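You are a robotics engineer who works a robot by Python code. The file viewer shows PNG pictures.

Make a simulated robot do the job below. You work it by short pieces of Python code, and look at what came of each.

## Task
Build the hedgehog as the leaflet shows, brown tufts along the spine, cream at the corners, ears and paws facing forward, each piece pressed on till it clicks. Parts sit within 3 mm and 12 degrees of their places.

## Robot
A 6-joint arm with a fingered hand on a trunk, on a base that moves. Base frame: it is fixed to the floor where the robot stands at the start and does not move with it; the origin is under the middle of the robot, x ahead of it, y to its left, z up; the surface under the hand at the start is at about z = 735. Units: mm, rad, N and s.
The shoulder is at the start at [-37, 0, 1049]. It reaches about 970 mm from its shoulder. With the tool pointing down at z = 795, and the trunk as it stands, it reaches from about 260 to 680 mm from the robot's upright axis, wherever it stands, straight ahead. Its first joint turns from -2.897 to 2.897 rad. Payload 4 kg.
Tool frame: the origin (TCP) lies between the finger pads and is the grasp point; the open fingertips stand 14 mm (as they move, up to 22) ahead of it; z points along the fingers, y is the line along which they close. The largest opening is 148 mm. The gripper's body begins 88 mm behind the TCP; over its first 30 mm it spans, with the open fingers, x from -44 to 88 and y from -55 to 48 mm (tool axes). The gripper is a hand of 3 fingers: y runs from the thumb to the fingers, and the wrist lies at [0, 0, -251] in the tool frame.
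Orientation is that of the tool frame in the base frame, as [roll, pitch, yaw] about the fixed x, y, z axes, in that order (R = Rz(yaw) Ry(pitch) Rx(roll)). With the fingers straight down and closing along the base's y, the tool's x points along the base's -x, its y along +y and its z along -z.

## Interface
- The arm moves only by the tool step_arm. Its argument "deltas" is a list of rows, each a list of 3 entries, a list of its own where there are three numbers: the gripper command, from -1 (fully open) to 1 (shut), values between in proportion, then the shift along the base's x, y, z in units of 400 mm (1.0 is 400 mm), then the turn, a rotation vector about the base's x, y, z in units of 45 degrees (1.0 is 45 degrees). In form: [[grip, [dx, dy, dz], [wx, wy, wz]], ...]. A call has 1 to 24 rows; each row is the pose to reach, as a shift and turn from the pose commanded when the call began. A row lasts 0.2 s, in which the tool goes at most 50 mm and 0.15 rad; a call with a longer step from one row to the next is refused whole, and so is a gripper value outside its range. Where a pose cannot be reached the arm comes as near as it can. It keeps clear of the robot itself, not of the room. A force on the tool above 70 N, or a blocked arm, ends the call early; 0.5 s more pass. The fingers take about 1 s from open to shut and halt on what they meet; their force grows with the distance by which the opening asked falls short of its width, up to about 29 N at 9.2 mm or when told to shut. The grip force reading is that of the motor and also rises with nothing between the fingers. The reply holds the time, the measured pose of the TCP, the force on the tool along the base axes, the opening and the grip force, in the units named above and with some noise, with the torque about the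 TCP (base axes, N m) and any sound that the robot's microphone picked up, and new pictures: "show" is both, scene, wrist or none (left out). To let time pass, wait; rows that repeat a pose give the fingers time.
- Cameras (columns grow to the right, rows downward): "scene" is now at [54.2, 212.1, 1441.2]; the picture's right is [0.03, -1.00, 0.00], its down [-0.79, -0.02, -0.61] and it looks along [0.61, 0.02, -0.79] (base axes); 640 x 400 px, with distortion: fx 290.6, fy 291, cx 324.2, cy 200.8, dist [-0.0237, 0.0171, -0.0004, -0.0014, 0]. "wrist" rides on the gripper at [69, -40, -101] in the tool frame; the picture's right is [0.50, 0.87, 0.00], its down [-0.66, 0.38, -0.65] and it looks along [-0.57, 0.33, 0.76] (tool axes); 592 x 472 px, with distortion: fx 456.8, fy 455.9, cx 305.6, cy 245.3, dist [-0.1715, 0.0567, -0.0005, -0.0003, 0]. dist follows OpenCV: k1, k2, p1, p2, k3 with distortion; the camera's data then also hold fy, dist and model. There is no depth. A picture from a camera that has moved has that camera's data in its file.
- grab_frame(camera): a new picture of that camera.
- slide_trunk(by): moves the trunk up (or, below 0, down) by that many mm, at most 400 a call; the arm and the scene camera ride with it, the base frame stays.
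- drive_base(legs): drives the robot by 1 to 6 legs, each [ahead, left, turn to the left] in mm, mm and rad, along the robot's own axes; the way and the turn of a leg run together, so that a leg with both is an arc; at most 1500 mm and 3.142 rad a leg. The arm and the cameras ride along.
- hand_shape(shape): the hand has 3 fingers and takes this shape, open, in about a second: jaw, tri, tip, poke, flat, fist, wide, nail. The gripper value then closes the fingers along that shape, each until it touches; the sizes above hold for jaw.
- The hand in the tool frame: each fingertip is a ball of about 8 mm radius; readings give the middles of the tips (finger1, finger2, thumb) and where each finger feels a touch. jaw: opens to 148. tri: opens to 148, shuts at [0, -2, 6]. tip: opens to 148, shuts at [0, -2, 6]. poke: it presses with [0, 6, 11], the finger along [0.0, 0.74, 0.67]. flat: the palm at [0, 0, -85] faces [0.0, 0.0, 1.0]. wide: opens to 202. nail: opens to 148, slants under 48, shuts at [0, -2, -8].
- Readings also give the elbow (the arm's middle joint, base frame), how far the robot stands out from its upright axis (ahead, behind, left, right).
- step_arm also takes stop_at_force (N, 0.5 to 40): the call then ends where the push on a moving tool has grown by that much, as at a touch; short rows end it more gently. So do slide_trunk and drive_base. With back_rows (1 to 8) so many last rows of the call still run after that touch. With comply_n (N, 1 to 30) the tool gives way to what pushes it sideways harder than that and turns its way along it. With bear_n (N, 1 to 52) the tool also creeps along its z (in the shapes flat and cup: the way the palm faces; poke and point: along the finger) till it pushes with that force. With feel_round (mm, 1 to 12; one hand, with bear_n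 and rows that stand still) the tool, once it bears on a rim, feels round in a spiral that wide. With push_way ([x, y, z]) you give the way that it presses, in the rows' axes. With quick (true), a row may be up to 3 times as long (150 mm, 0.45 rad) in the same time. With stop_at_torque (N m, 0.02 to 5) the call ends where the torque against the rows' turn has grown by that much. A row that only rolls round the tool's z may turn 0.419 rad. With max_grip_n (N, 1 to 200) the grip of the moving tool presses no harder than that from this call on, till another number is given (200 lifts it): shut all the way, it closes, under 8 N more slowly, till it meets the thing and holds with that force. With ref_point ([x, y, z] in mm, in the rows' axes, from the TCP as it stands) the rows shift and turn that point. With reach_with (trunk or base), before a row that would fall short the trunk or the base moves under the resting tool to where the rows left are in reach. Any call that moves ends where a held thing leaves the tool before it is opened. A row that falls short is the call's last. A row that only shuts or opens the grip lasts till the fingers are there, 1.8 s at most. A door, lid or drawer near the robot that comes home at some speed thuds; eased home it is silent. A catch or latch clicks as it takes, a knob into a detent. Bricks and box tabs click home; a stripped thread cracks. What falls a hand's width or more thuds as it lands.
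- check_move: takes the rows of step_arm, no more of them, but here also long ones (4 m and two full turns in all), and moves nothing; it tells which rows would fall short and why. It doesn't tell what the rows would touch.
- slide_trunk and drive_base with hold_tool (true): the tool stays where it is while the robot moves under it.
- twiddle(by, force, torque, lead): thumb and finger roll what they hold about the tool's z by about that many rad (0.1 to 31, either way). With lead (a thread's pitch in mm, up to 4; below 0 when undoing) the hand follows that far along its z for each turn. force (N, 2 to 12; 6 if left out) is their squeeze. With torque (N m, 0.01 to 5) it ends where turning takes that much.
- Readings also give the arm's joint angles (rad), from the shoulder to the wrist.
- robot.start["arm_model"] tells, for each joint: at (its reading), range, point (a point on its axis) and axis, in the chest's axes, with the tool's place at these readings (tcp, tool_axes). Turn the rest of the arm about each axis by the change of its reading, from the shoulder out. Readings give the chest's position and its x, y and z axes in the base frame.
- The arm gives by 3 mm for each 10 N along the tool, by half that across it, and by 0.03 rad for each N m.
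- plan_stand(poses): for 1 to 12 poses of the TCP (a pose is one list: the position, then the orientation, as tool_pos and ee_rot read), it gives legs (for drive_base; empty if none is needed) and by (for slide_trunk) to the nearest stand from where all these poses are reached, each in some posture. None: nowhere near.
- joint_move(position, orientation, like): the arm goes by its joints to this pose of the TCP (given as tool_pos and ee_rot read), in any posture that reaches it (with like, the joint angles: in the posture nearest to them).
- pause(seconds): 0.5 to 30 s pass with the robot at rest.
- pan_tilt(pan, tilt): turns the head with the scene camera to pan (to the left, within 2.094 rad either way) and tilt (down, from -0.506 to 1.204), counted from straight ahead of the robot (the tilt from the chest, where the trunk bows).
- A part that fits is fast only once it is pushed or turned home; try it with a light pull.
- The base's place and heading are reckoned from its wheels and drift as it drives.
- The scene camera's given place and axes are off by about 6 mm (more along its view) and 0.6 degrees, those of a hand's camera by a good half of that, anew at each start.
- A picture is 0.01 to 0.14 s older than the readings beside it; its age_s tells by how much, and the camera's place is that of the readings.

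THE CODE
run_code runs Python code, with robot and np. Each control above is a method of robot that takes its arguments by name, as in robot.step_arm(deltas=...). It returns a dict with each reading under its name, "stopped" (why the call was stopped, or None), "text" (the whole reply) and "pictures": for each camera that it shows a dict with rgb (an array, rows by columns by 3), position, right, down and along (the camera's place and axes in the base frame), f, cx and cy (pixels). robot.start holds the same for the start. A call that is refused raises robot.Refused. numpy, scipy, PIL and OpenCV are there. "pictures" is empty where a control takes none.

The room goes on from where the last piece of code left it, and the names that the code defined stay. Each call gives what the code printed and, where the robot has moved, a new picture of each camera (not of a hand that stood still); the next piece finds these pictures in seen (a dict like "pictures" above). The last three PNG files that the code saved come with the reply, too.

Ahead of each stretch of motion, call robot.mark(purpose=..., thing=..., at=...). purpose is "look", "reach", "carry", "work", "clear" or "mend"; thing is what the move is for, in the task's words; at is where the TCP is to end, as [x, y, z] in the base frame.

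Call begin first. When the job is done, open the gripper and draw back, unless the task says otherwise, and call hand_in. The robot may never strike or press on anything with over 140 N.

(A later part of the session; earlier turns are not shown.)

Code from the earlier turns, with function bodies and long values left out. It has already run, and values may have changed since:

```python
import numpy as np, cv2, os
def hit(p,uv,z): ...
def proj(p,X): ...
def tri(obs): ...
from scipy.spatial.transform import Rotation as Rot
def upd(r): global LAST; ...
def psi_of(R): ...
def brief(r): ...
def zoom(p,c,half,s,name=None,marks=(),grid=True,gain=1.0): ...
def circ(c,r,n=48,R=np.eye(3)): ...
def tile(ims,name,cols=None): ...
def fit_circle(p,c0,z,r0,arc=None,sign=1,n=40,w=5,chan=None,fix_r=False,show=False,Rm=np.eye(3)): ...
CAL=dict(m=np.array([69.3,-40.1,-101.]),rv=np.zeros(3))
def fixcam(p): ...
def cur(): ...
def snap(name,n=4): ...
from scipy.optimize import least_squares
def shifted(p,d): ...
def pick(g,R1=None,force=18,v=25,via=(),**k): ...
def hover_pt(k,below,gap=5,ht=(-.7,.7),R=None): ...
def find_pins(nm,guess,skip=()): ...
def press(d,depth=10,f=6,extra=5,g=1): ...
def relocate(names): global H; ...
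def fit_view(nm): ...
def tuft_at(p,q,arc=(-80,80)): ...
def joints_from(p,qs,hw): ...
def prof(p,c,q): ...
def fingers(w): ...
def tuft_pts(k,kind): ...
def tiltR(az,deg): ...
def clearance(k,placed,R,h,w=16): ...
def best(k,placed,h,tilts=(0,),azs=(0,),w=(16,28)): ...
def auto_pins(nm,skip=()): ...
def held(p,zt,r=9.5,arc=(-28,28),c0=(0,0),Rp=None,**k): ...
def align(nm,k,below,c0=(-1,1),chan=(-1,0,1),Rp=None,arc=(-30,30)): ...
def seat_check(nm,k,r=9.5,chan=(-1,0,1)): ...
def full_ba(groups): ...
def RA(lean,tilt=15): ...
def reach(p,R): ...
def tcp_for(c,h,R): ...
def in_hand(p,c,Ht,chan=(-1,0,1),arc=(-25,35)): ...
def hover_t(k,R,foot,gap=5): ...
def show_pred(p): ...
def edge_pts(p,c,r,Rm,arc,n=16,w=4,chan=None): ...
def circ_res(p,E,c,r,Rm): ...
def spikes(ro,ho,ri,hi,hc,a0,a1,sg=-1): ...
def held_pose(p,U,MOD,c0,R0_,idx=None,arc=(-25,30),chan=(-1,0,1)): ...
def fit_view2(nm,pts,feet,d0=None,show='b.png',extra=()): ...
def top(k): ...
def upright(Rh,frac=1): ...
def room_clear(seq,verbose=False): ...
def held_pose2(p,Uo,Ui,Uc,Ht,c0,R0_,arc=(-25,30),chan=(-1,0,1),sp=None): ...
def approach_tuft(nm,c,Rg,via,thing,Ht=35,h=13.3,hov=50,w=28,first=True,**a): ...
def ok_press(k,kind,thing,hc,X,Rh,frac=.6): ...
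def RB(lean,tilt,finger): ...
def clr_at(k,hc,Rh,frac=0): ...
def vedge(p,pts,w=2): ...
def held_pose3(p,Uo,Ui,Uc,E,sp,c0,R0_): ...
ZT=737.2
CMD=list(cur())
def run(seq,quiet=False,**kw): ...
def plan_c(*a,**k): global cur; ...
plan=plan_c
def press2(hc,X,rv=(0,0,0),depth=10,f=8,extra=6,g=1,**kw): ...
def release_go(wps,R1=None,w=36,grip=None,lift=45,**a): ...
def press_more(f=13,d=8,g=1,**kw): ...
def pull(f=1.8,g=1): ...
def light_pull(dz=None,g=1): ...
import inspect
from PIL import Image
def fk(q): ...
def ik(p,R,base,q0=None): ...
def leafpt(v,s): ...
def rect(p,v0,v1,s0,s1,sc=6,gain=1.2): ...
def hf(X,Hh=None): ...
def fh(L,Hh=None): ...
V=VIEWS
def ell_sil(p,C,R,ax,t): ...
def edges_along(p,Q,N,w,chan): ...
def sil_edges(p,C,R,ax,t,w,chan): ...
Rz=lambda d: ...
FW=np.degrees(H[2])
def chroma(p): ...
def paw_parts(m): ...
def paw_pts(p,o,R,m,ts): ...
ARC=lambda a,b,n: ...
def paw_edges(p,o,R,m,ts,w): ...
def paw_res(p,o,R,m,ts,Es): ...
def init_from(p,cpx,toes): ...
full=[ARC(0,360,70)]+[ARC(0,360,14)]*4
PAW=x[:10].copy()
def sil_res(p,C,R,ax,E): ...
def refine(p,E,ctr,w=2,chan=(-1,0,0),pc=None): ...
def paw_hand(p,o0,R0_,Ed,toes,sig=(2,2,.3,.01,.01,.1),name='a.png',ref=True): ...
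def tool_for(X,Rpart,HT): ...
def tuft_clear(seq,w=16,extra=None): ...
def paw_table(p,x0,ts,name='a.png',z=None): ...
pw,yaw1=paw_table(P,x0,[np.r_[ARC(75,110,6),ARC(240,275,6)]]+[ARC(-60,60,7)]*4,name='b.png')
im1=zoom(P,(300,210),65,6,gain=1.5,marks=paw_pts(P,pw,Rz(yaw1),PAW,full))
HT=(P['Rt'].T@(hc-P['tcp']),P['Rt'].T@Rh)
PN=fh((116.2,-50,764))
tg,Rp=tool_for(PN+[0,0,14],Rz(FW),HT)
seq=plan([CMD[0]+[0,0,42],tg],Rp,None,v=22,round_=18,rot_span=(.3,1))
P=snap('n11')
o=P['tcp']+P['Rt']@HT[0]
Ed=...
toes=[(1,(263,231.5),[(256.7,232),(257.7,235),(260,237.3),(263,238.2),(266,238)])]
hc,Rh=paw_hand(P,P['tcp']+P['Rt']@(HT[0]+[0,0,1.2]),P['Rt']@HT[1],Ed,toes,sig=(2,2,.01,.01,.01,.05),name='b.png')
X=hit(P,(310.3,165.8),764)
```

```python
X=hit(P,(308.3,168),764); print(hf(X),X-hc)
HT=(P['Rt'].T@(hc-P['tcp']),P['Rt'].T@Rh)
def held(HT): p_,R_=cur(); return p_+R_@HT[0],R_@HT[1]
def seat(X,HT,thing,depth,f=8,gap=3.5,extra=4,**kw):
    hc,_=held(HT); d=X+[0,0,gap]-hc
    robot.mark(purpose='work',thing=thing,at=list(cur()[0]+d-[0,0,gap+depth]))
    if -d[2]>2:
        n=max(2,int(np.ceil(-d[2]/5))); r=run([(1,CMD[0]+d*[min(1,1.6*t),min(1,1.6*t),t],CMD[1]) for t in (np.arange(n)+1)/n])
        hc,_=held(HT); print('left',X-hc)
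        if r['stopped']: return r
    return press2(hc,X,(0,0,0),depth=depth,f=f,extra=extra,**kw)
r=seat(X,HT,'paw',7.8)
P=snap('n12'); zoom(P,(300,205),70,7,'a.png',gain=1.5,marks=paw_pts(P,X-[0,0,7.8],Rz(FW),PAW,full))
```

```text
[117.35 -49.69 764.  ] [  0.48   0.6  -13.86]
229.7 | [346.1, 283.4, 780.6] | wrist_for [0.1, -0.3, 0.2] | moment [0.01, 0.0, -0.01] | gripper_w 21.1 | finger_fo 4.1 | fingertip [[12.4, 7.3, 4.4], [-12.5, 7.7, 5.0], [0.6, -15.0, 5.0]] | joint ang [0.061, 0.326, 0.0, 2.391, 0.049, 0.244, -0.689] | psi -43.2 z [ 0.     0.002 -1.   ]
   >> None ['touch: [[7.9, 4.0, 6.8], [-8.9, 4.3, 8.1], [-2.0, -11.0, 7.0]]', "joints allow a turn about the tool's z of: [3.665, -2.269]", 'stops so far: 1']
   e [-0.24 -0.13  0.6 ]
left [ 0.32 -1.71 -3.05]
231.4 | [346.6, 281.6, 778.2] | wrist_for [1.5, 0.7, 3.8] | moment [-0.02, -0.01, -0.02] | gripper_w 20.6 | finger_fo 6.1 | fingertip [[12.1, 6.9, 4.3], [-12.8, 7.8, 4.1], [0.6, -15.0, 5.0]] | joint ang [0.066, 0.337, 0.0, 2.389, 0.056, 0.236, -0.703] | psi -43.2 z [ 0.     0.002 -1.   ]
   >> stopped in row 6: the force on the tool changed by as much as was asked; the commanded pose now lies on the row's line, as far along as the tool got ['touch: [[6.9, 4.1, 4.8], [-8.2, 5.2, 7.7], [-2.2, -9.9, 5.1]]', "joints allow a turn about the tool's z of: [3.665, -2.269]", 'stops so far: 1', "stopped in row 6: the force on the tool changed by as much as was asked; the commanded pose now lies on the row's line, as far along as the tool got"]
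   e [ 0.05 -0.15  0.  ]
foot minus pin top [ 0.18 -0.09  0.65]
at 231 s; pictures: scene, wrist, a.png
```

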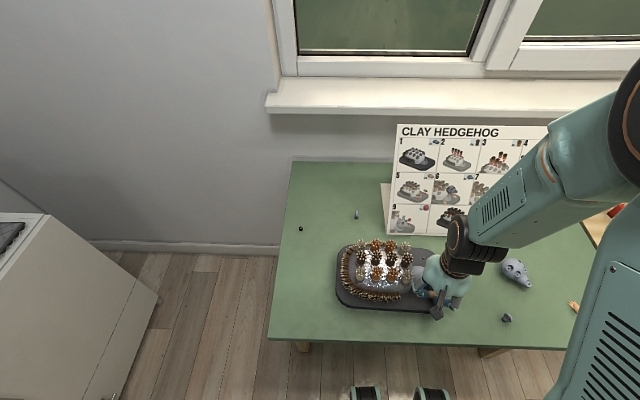

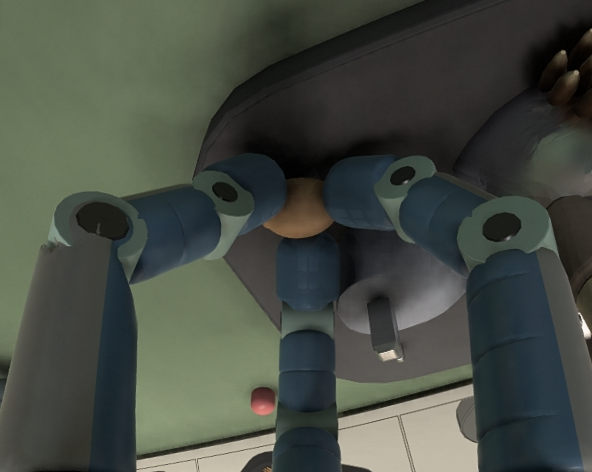

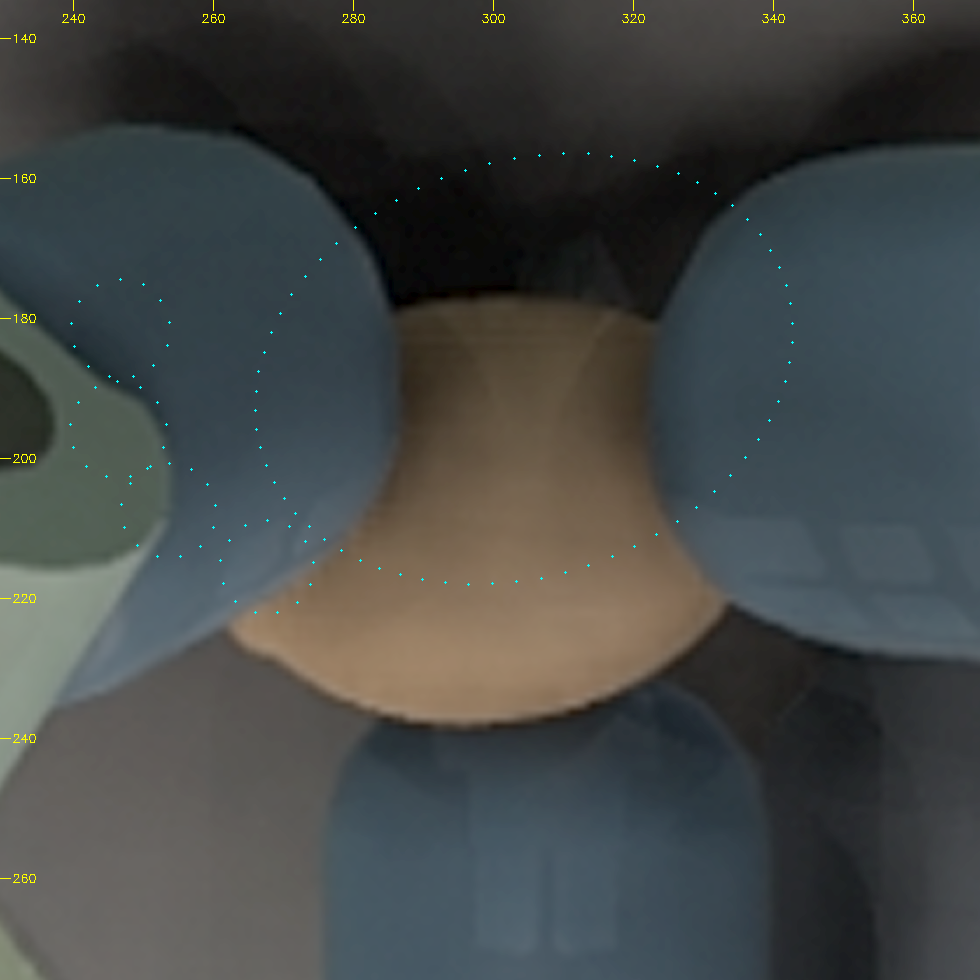

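```python
ims=[]
for nm in('n4','n11','n12'):
    p=V[nm]
    ims.append(zoom(p,proj(p,fh((116.5,-50,760)))[0],18,11,gain=2.6)); ims.append(zoom(p,proj(p,fh((112,0,795)))[0],18,11,gain=1.3)); ims.append(zoom(p,proj(p,fh((117,50,762)))[0],18,11,gain=1.6))
tile(ims,'a.png',3)
X2,e=tri([(V['m5'],(467.9,102.7)),(V['m6'],(485.8,121.7)),(V['m7'],(491.1,137.8)),(V['n11'],(308.3,168))]); print(hf(X2),e)
zoom(P,(300,205),45,11,'b.png',gain=2.2)
```

```text
[116.5  -49.77 764.29] [array([1.2, 1. ]), array([ 0.3, -0.7]), array([ 0.1, -0.4]), array([ 2.2, -0.6])]
at 231 s; pictures: a.png, b.png
```

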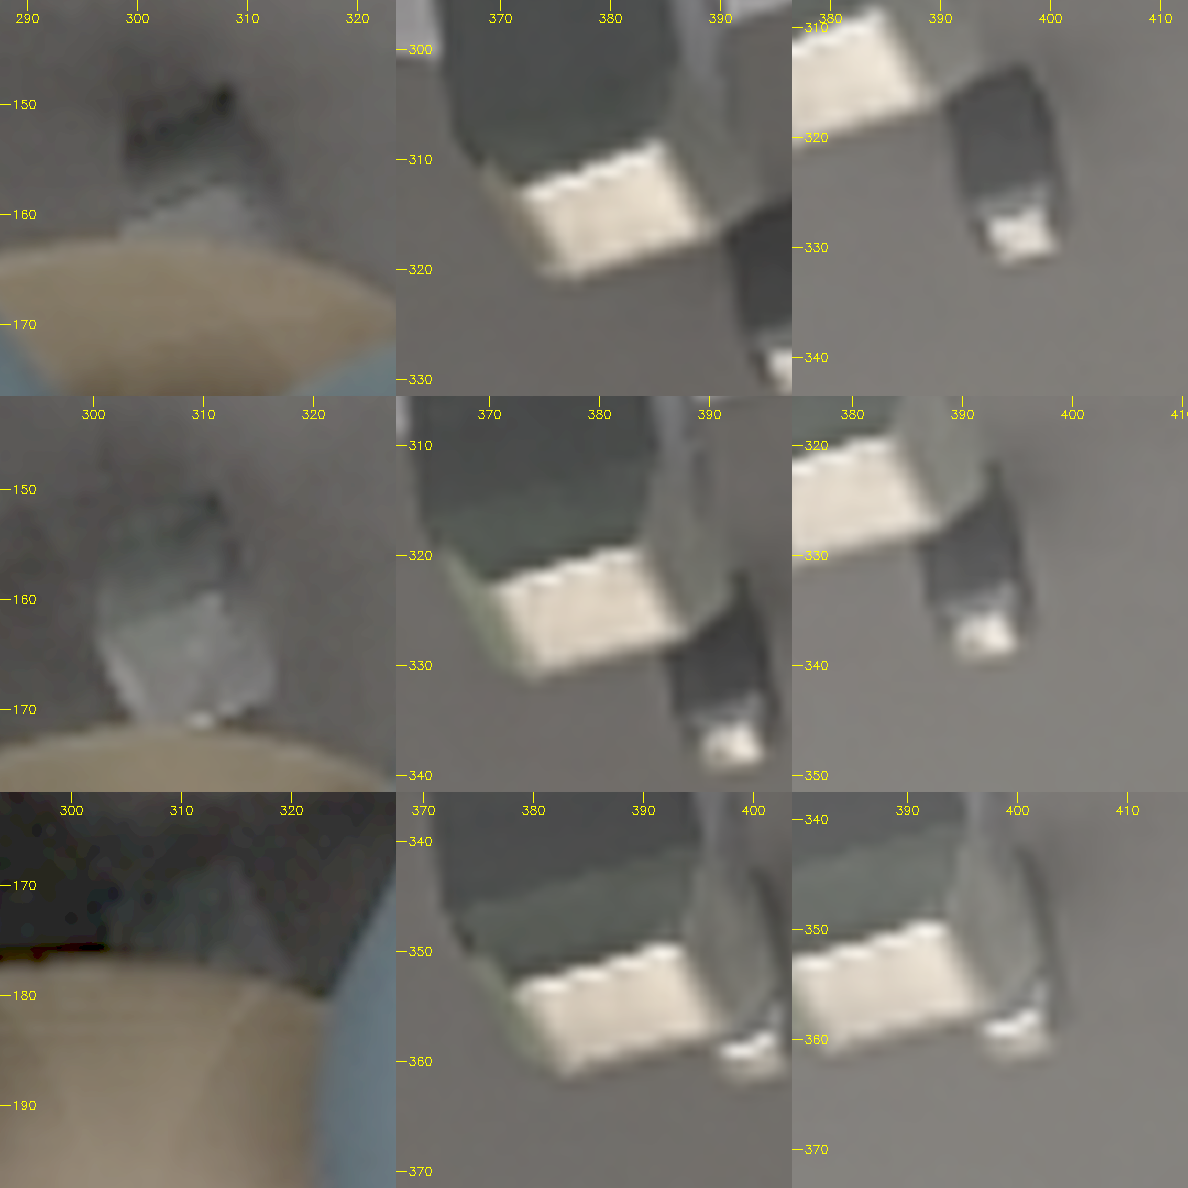

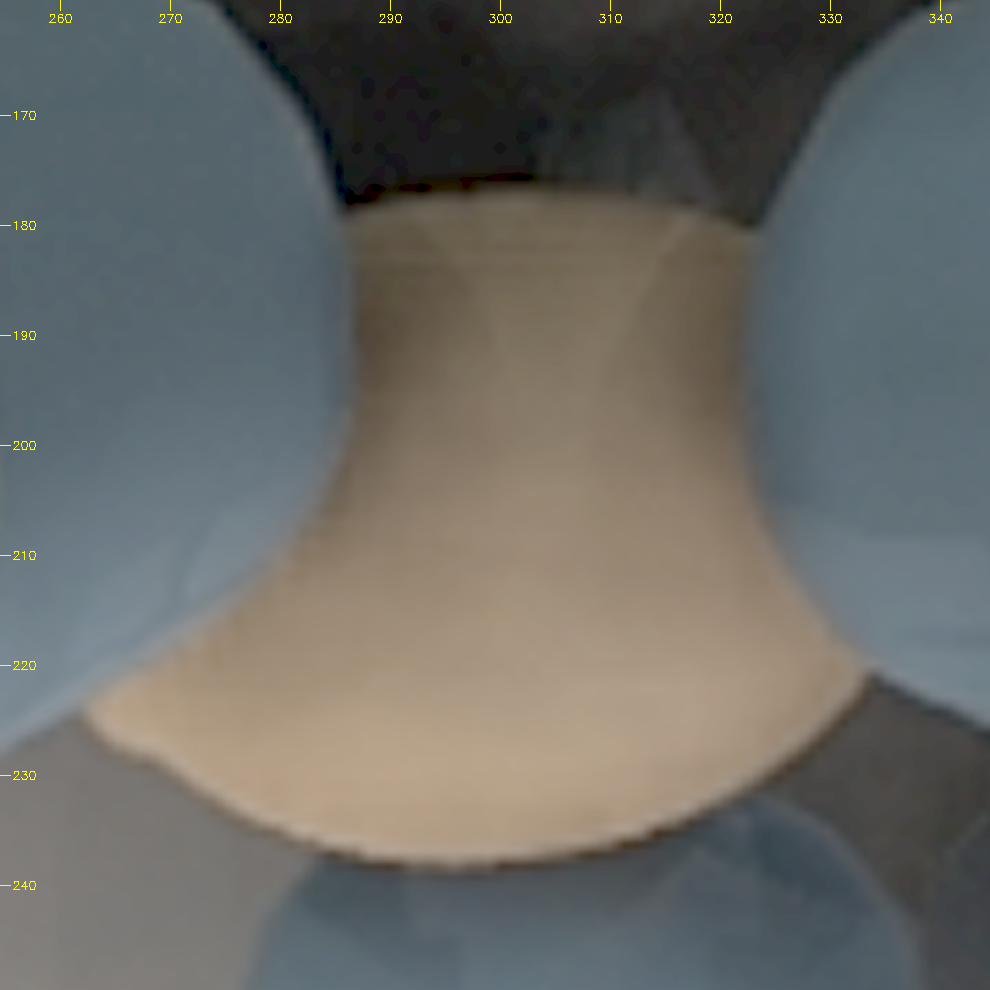

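```python
cb=hit(V['n11'],(311,150.3),756.2); print('corner pred',proj(P,cb),'n4',proj(V['n4'],cb))
lum=lambda p:{**p,'rgb':np.dstack([p['rgb'][...,0].astype(float)]*3)}
low=refine(P,[(271,230.5),(276,233.3),(282,236),(288,237.5),(295,238),(302,237.7),(309,236.3),(316,233.5),(322,230.3),(327,226.5),(331,223)],(298,205),pc=lum(P))
topa=refine(P,[(289,178),(294,177),(299,176.6),(305,176.7),(311,177.3),(316,178.3),(320,179.5)],(298,205),pc=lum(P))
toe=refine(P,[(263,225.5),(265,227),(267,228)],(268,222),1.2,pc=lum(P))
# same edge finder on the picture before the touch, for the model's bias
p=V['n11']; l0=refine(p,[(287,234.8),(294,235),(301,234.5),(308,233),(315,230),(321,226.5),(326,222.5),(330,218.5)],(300,203),pc=lum(p)); t0=refine(p,[(286,175.7),(291,174),(297,172.5),(304,171.6),(315,172.3),(320,173.5),(324,175)],(300,203),pc=lum(p))
o0,R0_=p['tcp']+p['Rt']@HT[0],p['Rt']@HT[1]
print('before: low',sil_res(p,o0+R0_@[2,0,PAW[3]],R0_,PAW[:3],l0).round(1),'top',sil_res(p,o0+R0_@[2,0,PAW[3]],R0_,PAW[:3],t0).round(1))
def outline_pts(m):
    th,ph=np.meshgrid(np.linspace(0,np.arccos(-m[3]/m[2]),40),np.linspace(0,2*np.pi,180)); 
    return np.c_[2+m[0]*(np.sin(th)*np.cos(ph)).ravel(),m[1]*(np.sin(th)*np.sin(ph)).ravel(),m[3]+m[2]*np.cos(th).ravel()]
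DOME=outline_pts(PAW)
def hull_res(Q,E):
    from scipy.spatial import ConvexHull
    eq=ConvexHull(Q).equations; return (E@eq[:,:2].T+eq[:,2]).max(1)
def toe_pts(x_,y_):
    s=np.array([[np.cos(a)*np.cos(b),np.sin(a)*np.cos(b),np.sin(b)] for a in np.linspace(0,6.28,24) for b in np.linspace(-1.4,1.4,12)])*PAW[9]
    return np.vstack([s+[x_,y_,PAW[8]],s+[6,y_*.85,PAW[8]+.5]])
TOE=toe_pts(PAW[4],PAW[5])
o0,R0_=held(HT); ims=[]
for init in([0,0,1.5,0,0,-.2],[0,0,1.5,*(.3*np.cross([0,0,1],P['Rt']@[-.87,.5,0]))[:2],0]):
    def pose(y): R=Rot.from_rotvec(y[3:]).as_matrix()@R0_; return o0+y[:3]+R0_@[2,0,6]-R@[2,0,6],R
    def res(y):
        o,R=pose(y); Q=proj(P,o+DOME@R.T)
        return np.r_[(hull_res(Q,np.vstack([low,topa]))+.6)/.25,(hull_res(proj(P,o+TOE@R.T),toe)+.5)/.3,(y-[0,0,1.5,0,0,0])/[1.5,1.5,1,.3,.3,.15]]
    s=least_squares(res,init,x_scale=[1,1,1,.1,.1,.1],diff_step=None); o,R=pose(s.x)
    print(s.x.round(2),'cost %.1f'%s.cost,'pin top in paw frame',(R.T@(X-o)).round(1),'axis',R[:,2],'yaw',np.degrees(np.arctan2(R[1,0],R[0,0])).round(1))
    ims.append(zoom(P,(295,205),55,7,gain=1.8,marks=paw_pts(P,o,R,PAW,full)))
tile(ims,'a.png')
```

```text
corner pred [[312.78 168.63]] n4 [[306.63 148.93]]
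before: low [-0.7 -0.6 -1.  -1.2 -1.3 -1.  -1.2 -1.4] top [ 0.8  0.3  0.3  0.1 -0.3 -0.2 -0.2]
[-0.8  -0.06  2.81  0.21  0.28  0.07] cost 7.2 pin top in paw frame [ 1.6  3.4 -3.4] axis [ 0.29 -0.2   0.94] yaw -76.8
[-0.8  -0.06  2.81  0.21  0.28  0.07] cost 7.2 pin top in paw frame [ 1.6  3.4 -3.4] axis [ 0.29 -0.2   0.94] yaw -76.8
at 231 s; pictures: a.png
```

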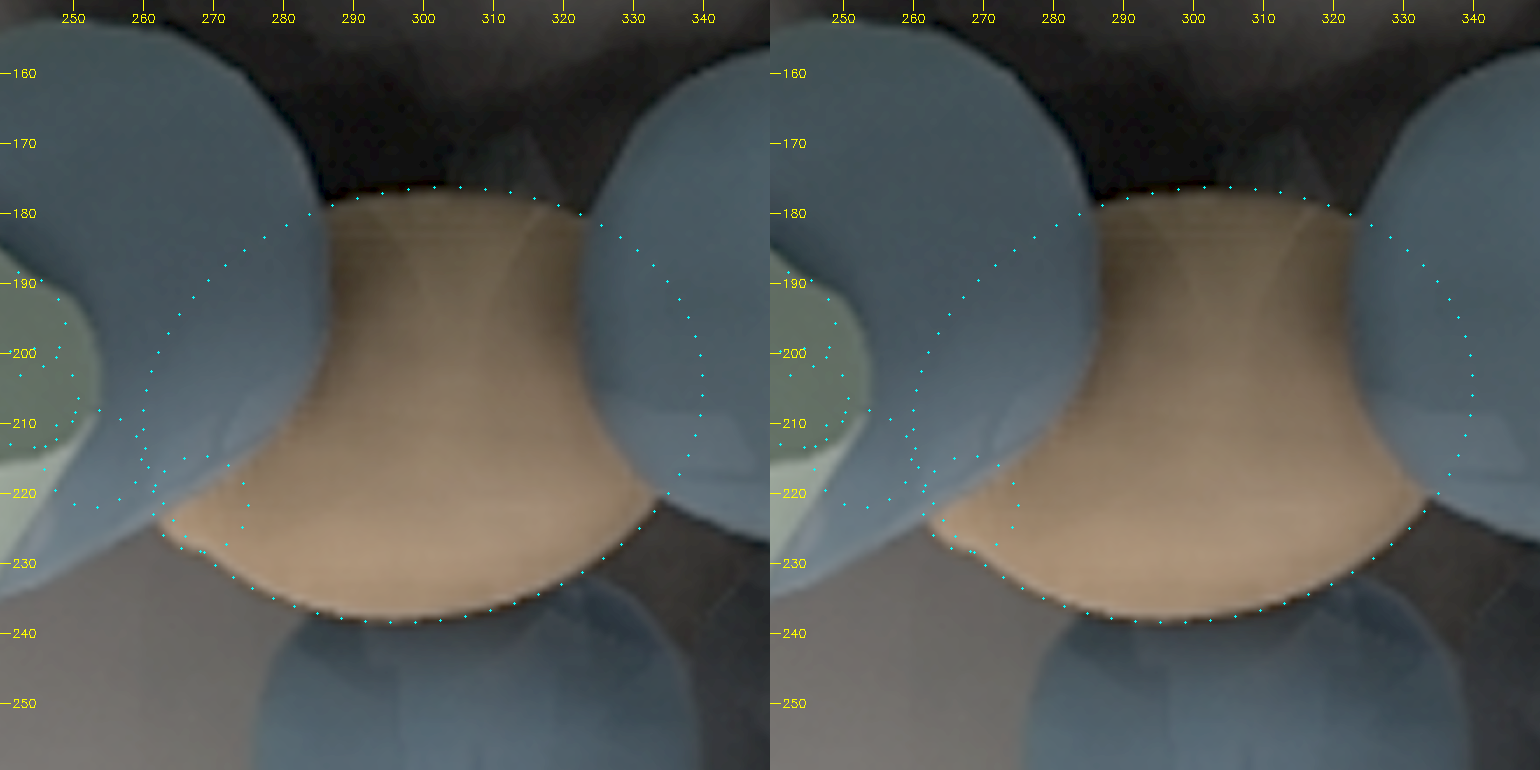

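```python
r=upd(robot.pause(seconds=.5)); brief(r)
D={'n3':([[13.3,7.4,4.8],[-12.2,7.1,6.1],[.5,-13.8,4.0]],[[8.8,4.4,7.7],[-7.9,3.3,7.4],[-1.4,-9.7,7.4]]),
'n9':([[14.3,8.3,2.6],[-13,8.1,2.6],[.2,-17.6,3.6]],[[7.5,3.9,5.5],[-8.5,4.1,5.0],[-1.7,-10.8,6.7]]),
'n2':([[19.5,11.7,5.4],[-19.3,12.1,5.6],[0,-23.4,5.7]],[]),
'm6':([[14.2,8.1,5.4],[-12.2,7.8,4.6],[-.4,-14,4.5]],[[9.5,5.4,5.2],[-7.6,4.6,4.8],[-.5,-9,2.7]])}
ims=[]
for nm,(tp,tc) in D.items():
    p=V[nm]; W=lambda a:p['tcp']+p['Rt']@np.array(a,float)
    ims.append(zoom(p,(306,220),85,4,gain=1.6,marks=[proj(p,ell_sil(p,W(t),np.eye(3),(8,8,8),ARC(0,360,50))) for t in tp]+[proj(p,W(t)) for t in tc]))
tile(ims,'a.png',2)
```

```text
231.9 | [346.3, 281.5, 778.2] | wrist_for [1.5, 0.3, 3.9] | moment [-0.02, -0.01, 0.01] | gripper_w 20.6 | finger_fo 6.1 | fingertip [[12.1, 6.9, 4.3], [-12.8, 7.8, 4.1], [0.6, -15.0, 5.0]] | joint ang [0.066, 0.337, 0.0, 2.391, 0.056, 0.232, -0.703] | psi -43.2 z [ 0.     0.002 -1.   ]
   >> None ['mean force: [1.76, 0.18, 3.2]', 'touch: [[6.6, 3.5, 4.6], [-8.7, 5.8, 8.6], [-1.1, -9.7, 5.1]]', 'stops so far: 1']
at 232 s; pictures: scene, wrist, a.png
```

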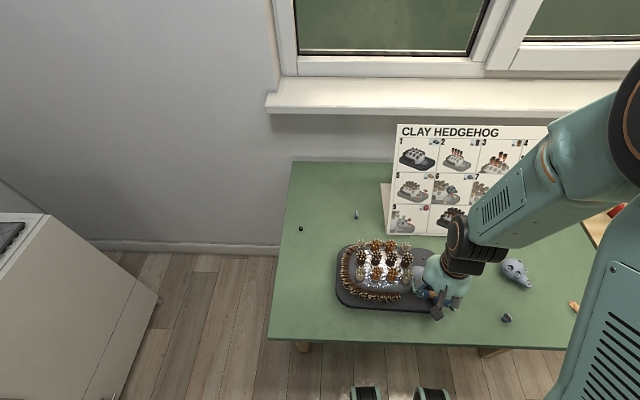

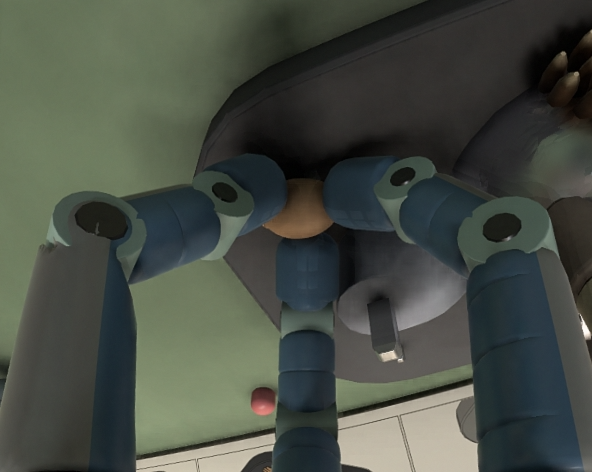

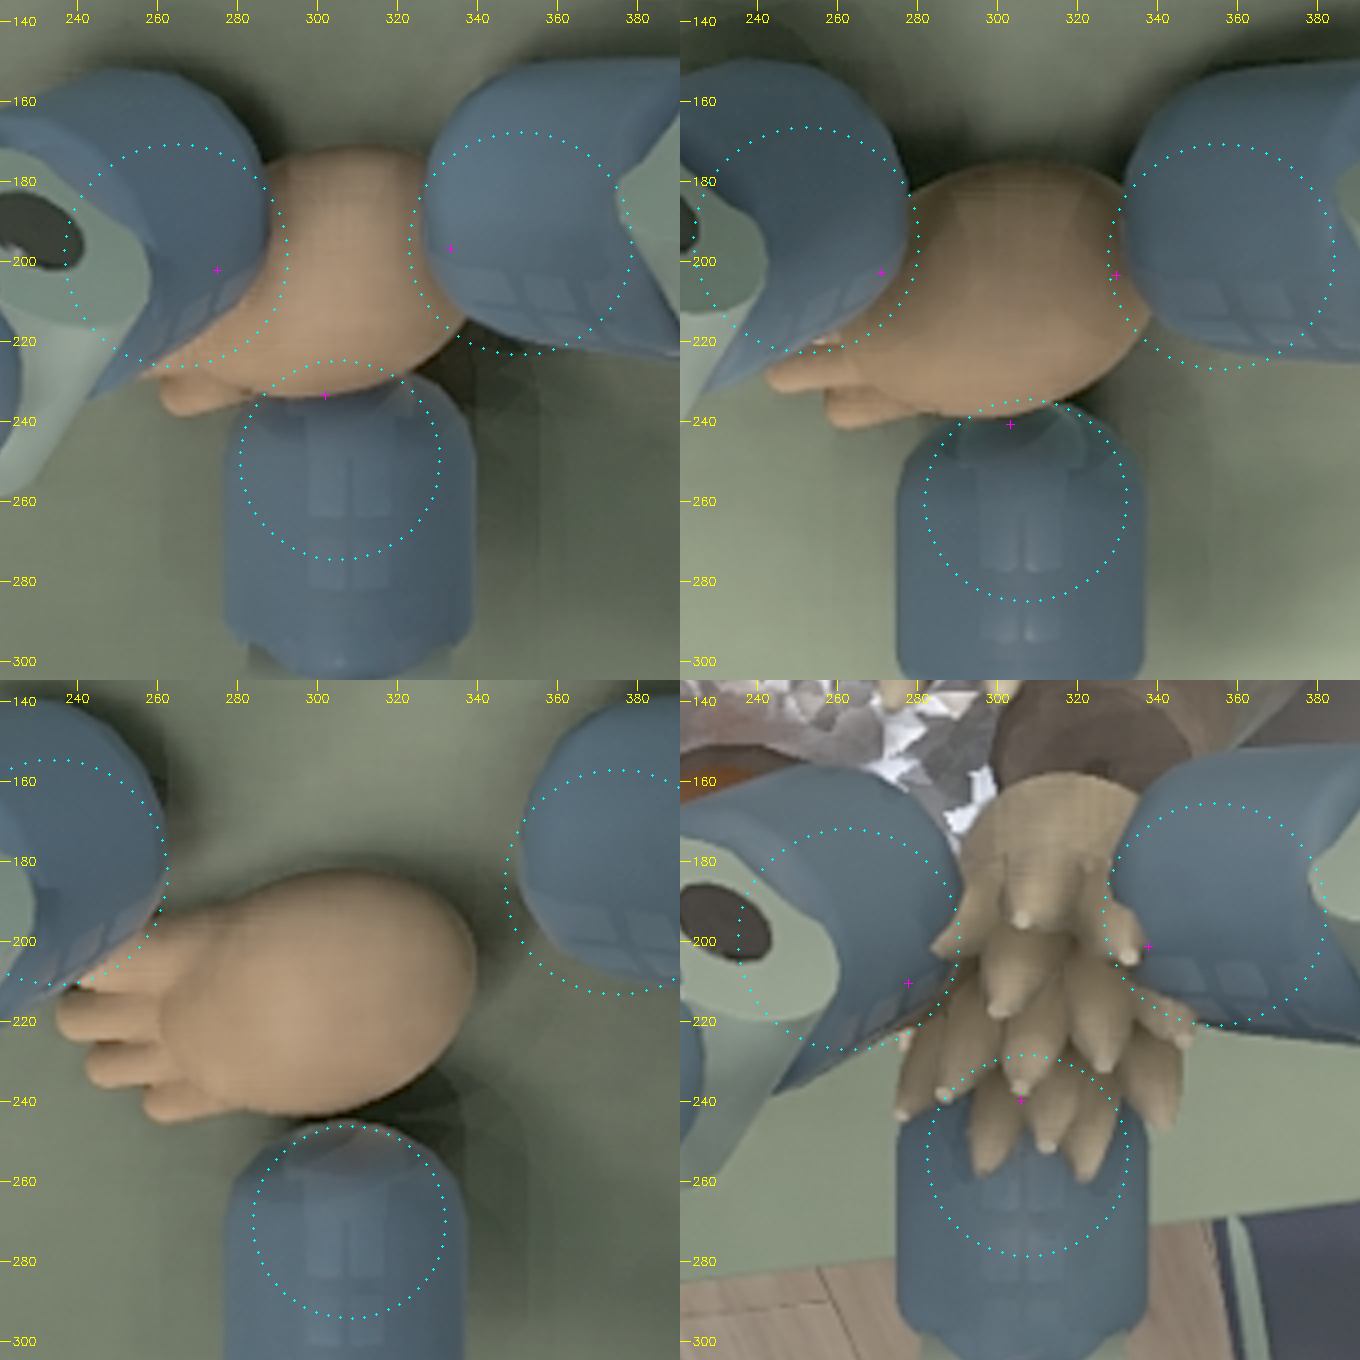

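```python
ims=[]
for nm in('n7','n9','n11','n12'):
    p=V[nm]; ims.append(zoom(p,proj(p,fh((141,-72,745)))[0],75,5,gain=2.2))
tile(ims,'a.png',2)
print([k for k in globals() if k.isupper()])
print(CAL); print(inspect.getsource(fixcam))
```

```text
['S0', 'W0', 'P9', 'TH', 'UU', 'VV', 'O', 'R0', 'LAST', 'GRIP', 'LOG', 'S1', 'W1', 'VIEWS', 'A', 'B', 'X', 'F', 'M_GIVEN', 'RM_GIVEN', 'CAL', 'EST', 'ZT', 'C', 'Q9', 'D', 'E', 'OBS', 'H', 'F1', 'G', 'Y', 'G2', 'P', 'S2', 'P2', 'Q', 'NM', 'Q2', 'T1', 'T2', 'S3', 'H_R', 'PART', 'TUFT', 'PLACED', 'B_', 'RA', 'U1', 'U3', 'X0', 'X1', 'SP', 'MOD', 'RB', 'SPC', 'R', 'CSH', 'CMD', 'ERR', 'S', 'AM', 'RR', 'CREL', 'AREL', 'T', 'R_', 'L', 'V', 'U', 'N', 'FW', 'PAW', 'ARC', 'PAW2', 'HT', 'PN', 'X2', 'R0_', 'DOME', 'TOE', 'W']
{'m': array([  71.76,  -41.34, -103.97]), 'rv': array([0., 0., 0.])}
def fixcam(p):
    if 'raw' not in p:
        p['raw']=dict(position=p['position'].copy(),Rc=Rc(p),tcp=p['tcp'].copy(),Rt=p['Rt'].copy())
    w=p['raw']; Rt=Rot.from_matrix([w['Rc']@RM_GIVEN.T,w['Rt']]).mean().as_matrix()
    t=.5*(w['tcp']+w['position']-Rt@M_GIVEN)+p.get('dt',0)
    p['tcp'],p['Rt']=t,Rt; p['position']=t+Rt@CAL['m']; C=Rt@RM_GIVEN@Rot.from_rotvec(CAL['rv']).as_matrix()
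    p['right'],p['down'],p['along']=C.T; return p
at 232 s; pictures: a.png
```

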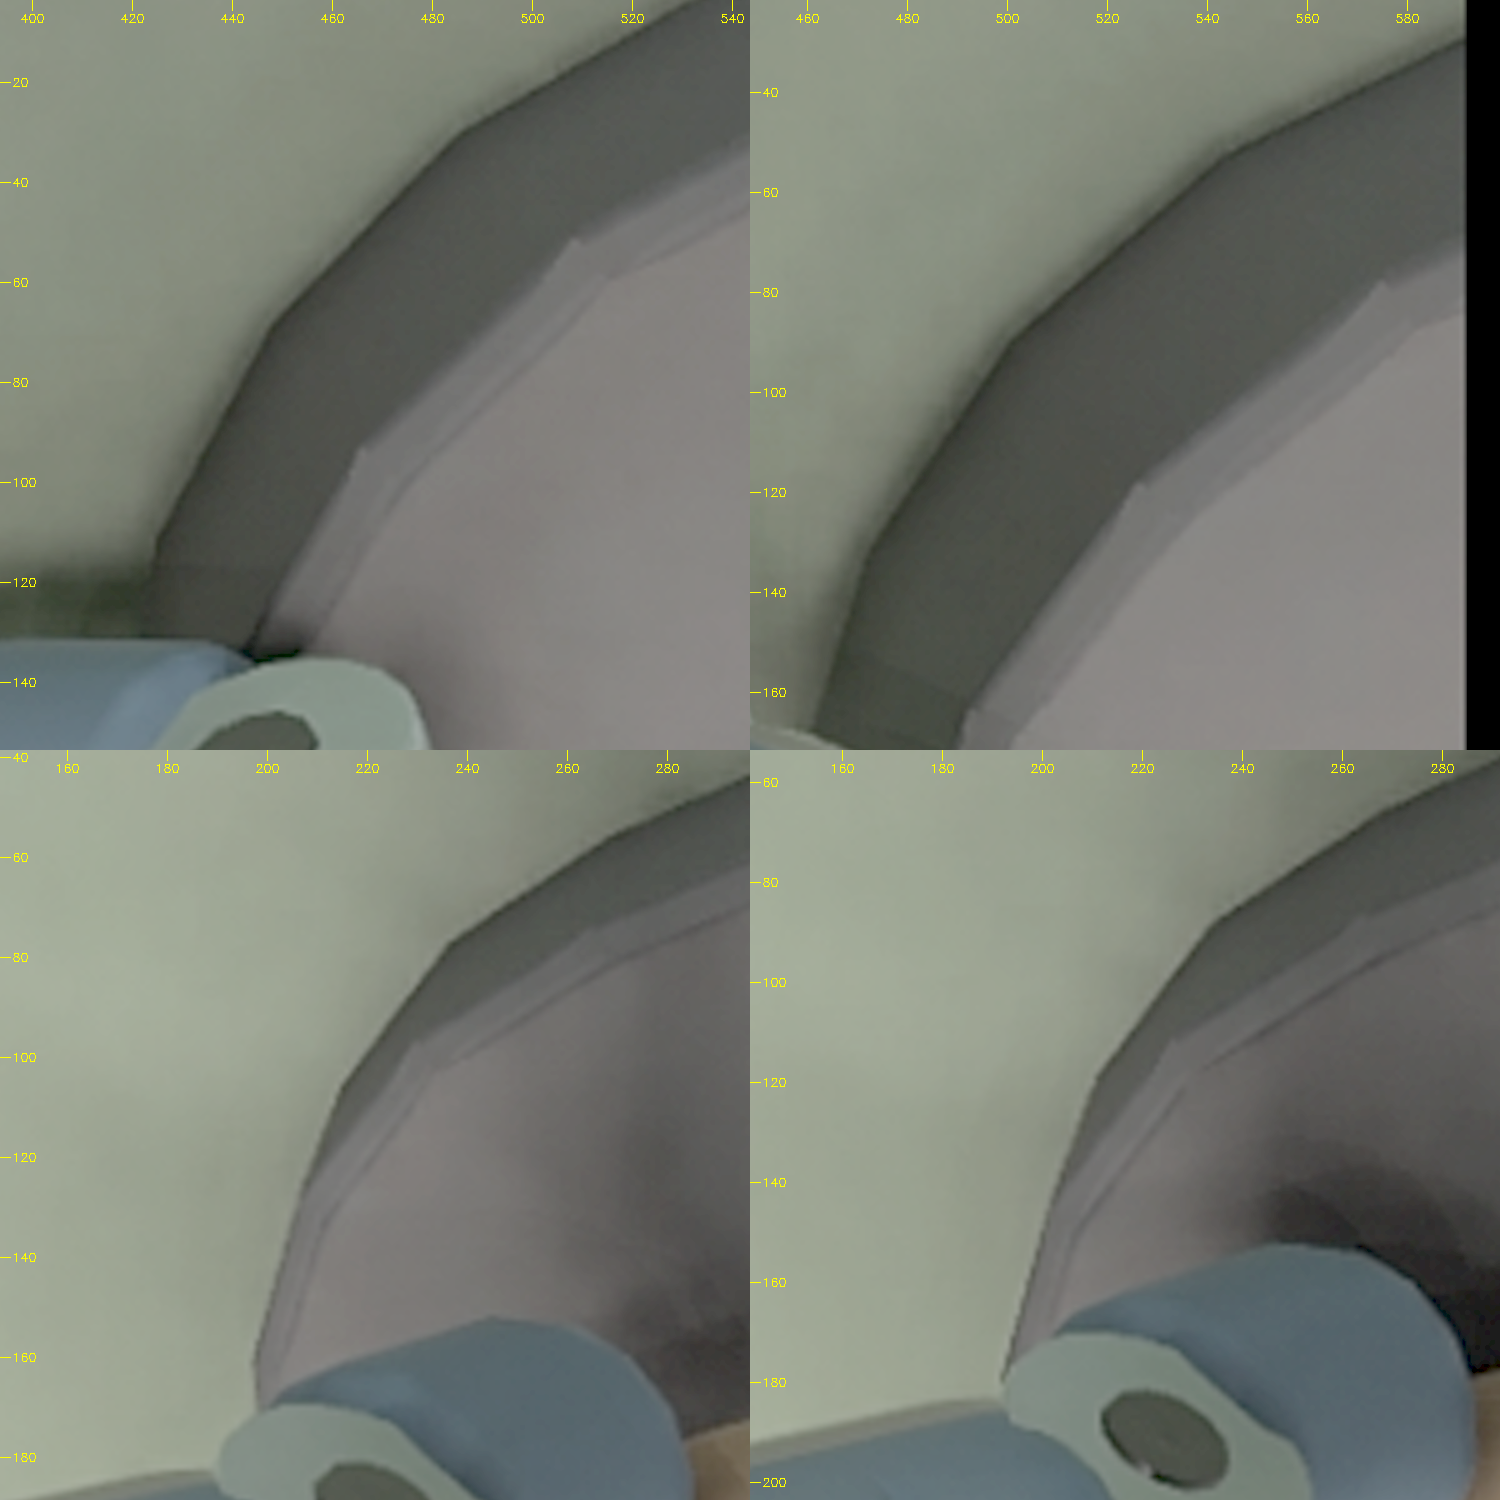

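```python
cs={'A':[(424.8,111.3),(471.8,132.7),(215,105.8),(211,119)],'B':[(447.8,69.2),(500.6,90),(236.6,77),(233.8,88.3)],'C':[(486,30),(543,53.3),(268.5,55.8),(267.5,66.7)],'Bt':[(474,100.5),(536,126),(232.3,103),(229.5,119)],'Ct':[(515,59.5),(582,87.5),(268.5,81.8),(268,95.5)]}
for k,U in cs.items():
    Xx,e=tri(list(zip([V[n] for n in('n7','n9','n11','n12')],U))); print(k,hf(Xx),np.round(e,1).tolist())
Xx,e=tri([(V['n4'],(380.3,314.7)),(V['n11'],(378.6,325.2)),(V['n12'],(387.6,355.3)),(V['m5'],(455.3,12.7)),(V['m6'],(479,19.8)),(V['m7'],(485.8,31.8))]); print('neck',hf(Xx),np.round(e,1).tolist())
Xx,e=tri([(V['n11'],(311,150.3)),(V['n4'],(308.4,148.5)),(V['n12'],(314.3,168))]); print('pin foot corner',hf(Xx),np.round(e,1).tolist())
ims=[zoom(V[n],proj(V[n],(499,219,744))[0],25,8,gain=1.3) for n in('n4','n7','n9','n11')]; tile(ims,'a.png',4)
```

```text
A [151.06 -64.5  728.54] [[3.3, -18.4], [1.1, -24.4], [0.1, 16.6], [-0.6, 17.1]]
B [139.31 -69.8  719.99] [[4.7, -14.9], [-1.7, -20.8], [0.6, 14.0], [0.1, 14.2]]
C [124.04 -72.73 714.8 ] [[5.0, -7.2], [-3.3, -14.5], [0.6, 9.0], [0.3, 7.9]]
Bt [138.33 -68.77 744.24] [[5.8, -16.2], [-1.9, -21.9], [0.5, 15.1], [-0.6, 14.2]]
Ct [123.48 -70.48 738.07] [[6.9, -8.1], [-4.4, -15.4], [0.5, 9.3], [-0.3, 8.7]]
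neck [111.49  -0.21 795.53] [[-0.1, 0.2], [3.0, -0.6], [0.2, -0.4], [1.9, 0.9], [0.6, -0.7], [0.4, -0.5]]
pin foot corner [116.03 -49.26 752.01] [[1.0, -0.2], [-0.5, 0.3], [-0.5, -0.1]]
at 232 s; pictures: a.png
```

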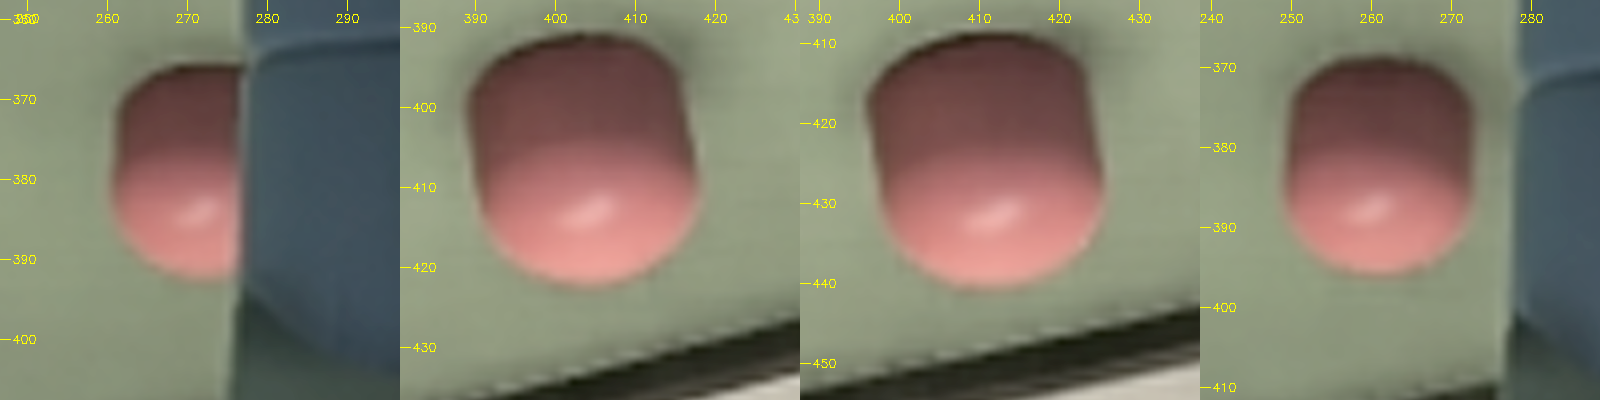

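```python
cs={'B':[(447.8,69.2),(500.6,90),(215,105.8),(211,119)],'C':[(486,30),(543,53.3),(236.6,77),(233.8,88.3)],'Bt':[(474,100.5),(536,126),(211.3,133),(206.7,151)],'Ct':[(515,59.5),(582,87.5),(232.3,103),(229.5,119)]}
for k,U in cs.items():
    Xx,e=tri(list(zip([V[n] for n in('n7','n9','n11','n12')],U))); print(k,hf(Xx),np.round(e,1).tolist())
for nm,q in(('n7',(403.5,397)),('n9',(410,415.5)),('n11',(261.3,374.5))):
    c_,r_,e_=fit_circle(chroma(V[nm]),hit(V[nm],q,ZT),ZT,7,(-70,70),chan=(-1,0,0),w=3); print(nm,c_,r_,e_)
print(tri([(V['n7'],(404.2,410.5)),(V['n9'],(411.6,428.2)),(V['n11'],(261,385.3))]))
```

```text
B [144.39 -72.95 736.99] [[0.5, 0.8], [-0.3, -3.6], [0.6, 0.8], [-0.4, 1.3]]
C [131.75 -79.45 737.1 ] [[-0.3, 1.7], [0.5, -4.2], [0.6, 0.5], [-0.3, 1.3]]
Bt [143.1  -71.37 757.24] [[1.2, 1.1], [-0.9, -2.6], [0.5, 0.7], [-0.7, 0.2]]
Ct [131.39 -77.76 757.22] [[0.5, 1.6], [-0.1, -3.7], [0.8, 0.8], [-0.8, 0.7]]
n7 [495.1  218.07 737.2 ] 6.381720379115963 0.003767863793099851
n9 [495.19 218.45 737.2 ] 6.215110896261412 0.09042721062868617
n11 [495.58 218.1  737.2 ] 6.430970895179681 0.02775951344053693
(array([495.35, 218.29, 744.75]), [array([ 0.3, -0.2]), array([-0.3,  0.2]), array([-0.,  0.])])
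at 232 s; pictures: none, as the robot has not moved
```

```python
for k,U in cs.items(): print(k,[hf(hit(V[n],u,757.2 if 't' in k else 737.1))[:2].round(1).tolist() for n,u in zip(('n7','n9','n11','n12'),U)])
Cc=[hit(V['n11'],u,757.2 if 't' in k else 737.1) for k,U in cs.items() for u in U[2:3]]
ims=[]
for nm in('n4','n6','n7','n8','n9','n10'):
    p=V[nm]; ims.append(zoom(p,proj(p,fh((138,-75,745)))[0],60,4,gain=2.2,marks=[proj(p,c_) for c_ in Cc]))
tile(ims,'a.png',3)
```

```text
B [[144.5, -73.3], [144.5, -71.9], [144.4, -73.3], [144.0, -73.3]]
C [[131.6, -79.9], [132.0, -78.4], [131.8, -79.7], [131.4, -79.8]]
Bt [[143.3, -71.8], [142.9, -70.6], [143.1, -71.7], [142.9, -71.3]]
Ct [[131.4, -78.2], [131.4, -76.8], [131.5, -78.1], [131.1, -77.8]]
at 232 s; pictures: a.png
```

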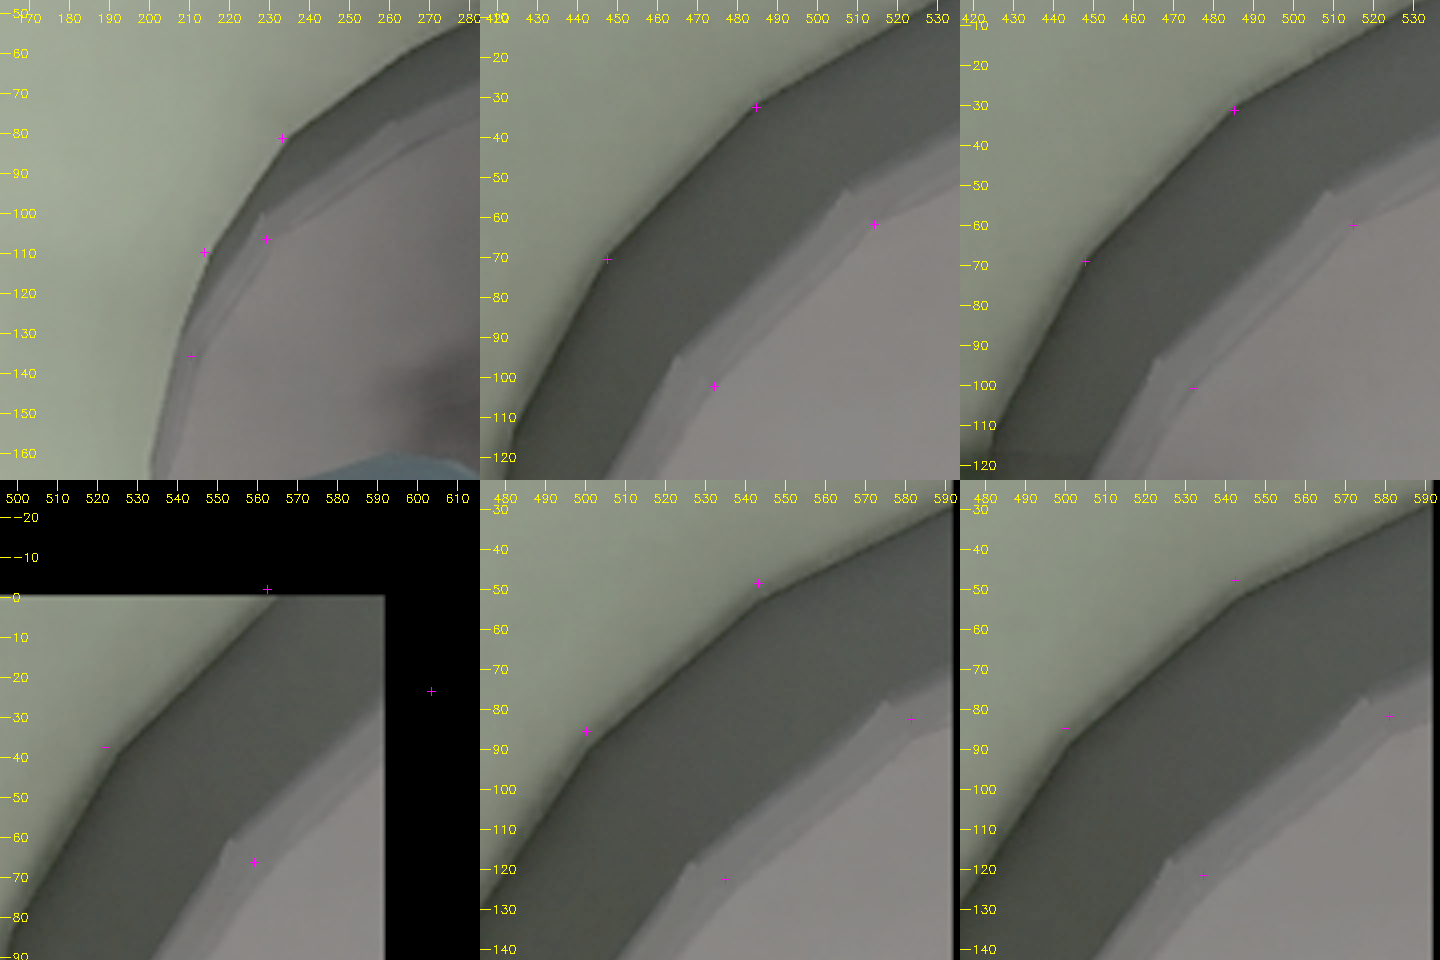

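```python
p0,Ra=cur(); dirn=Ra@np.array([.9,-.43,0]); dirn[2]=0; print(dirn)
robot.mark(purpose='work',thing='paw',at=list(p0+4*dirn-[0,0,8]))
r=run([(1,CMD[0]+dirn*s,CMD[1]) for s in(.8,1.6,2.4,3.2,4,4,4)],bear_n=3); CMD[0][2]=r['tool_pos'][2]
P=snap('n13'); zoom(P,(300,205),60,8,'a.png',gain=2)
```

```text
[-0.95  0.3   0.  ]
233.5 | [343.7, 283.6, 777.6] | wrist_for [3.1, 0.0, 2.7] | moment [-0.01, -0.06, 0.01] | gripper_w 20.7 | finger_fo 6.2 | fingertip [[12.0, 8.0, 4.7], [-12.8, 7.8, 4.1], [-0.7, -15.0, 4.8]] | joint ang [0.059, 0.332, 0.0, 2.403, 0.051, 0.223, -0.691] | psi -43.2 z [ 0.003  0.003 -1.   ]
   >> None ['mean force: [4.16, -0.19, 2.92]', 'touch: [[6.7, 3.9, 4.4], [-8.6, 4.8, 8.5], [-1.0, -9.6, 4.2]]', "joints allow a turn about the tool's z of: [3.665, -2.269]", 'stops so far: 1']
   e [ 0.96  0.64 -0.6 ]
at 234 s; pictures: scene, wrist, a.png
```

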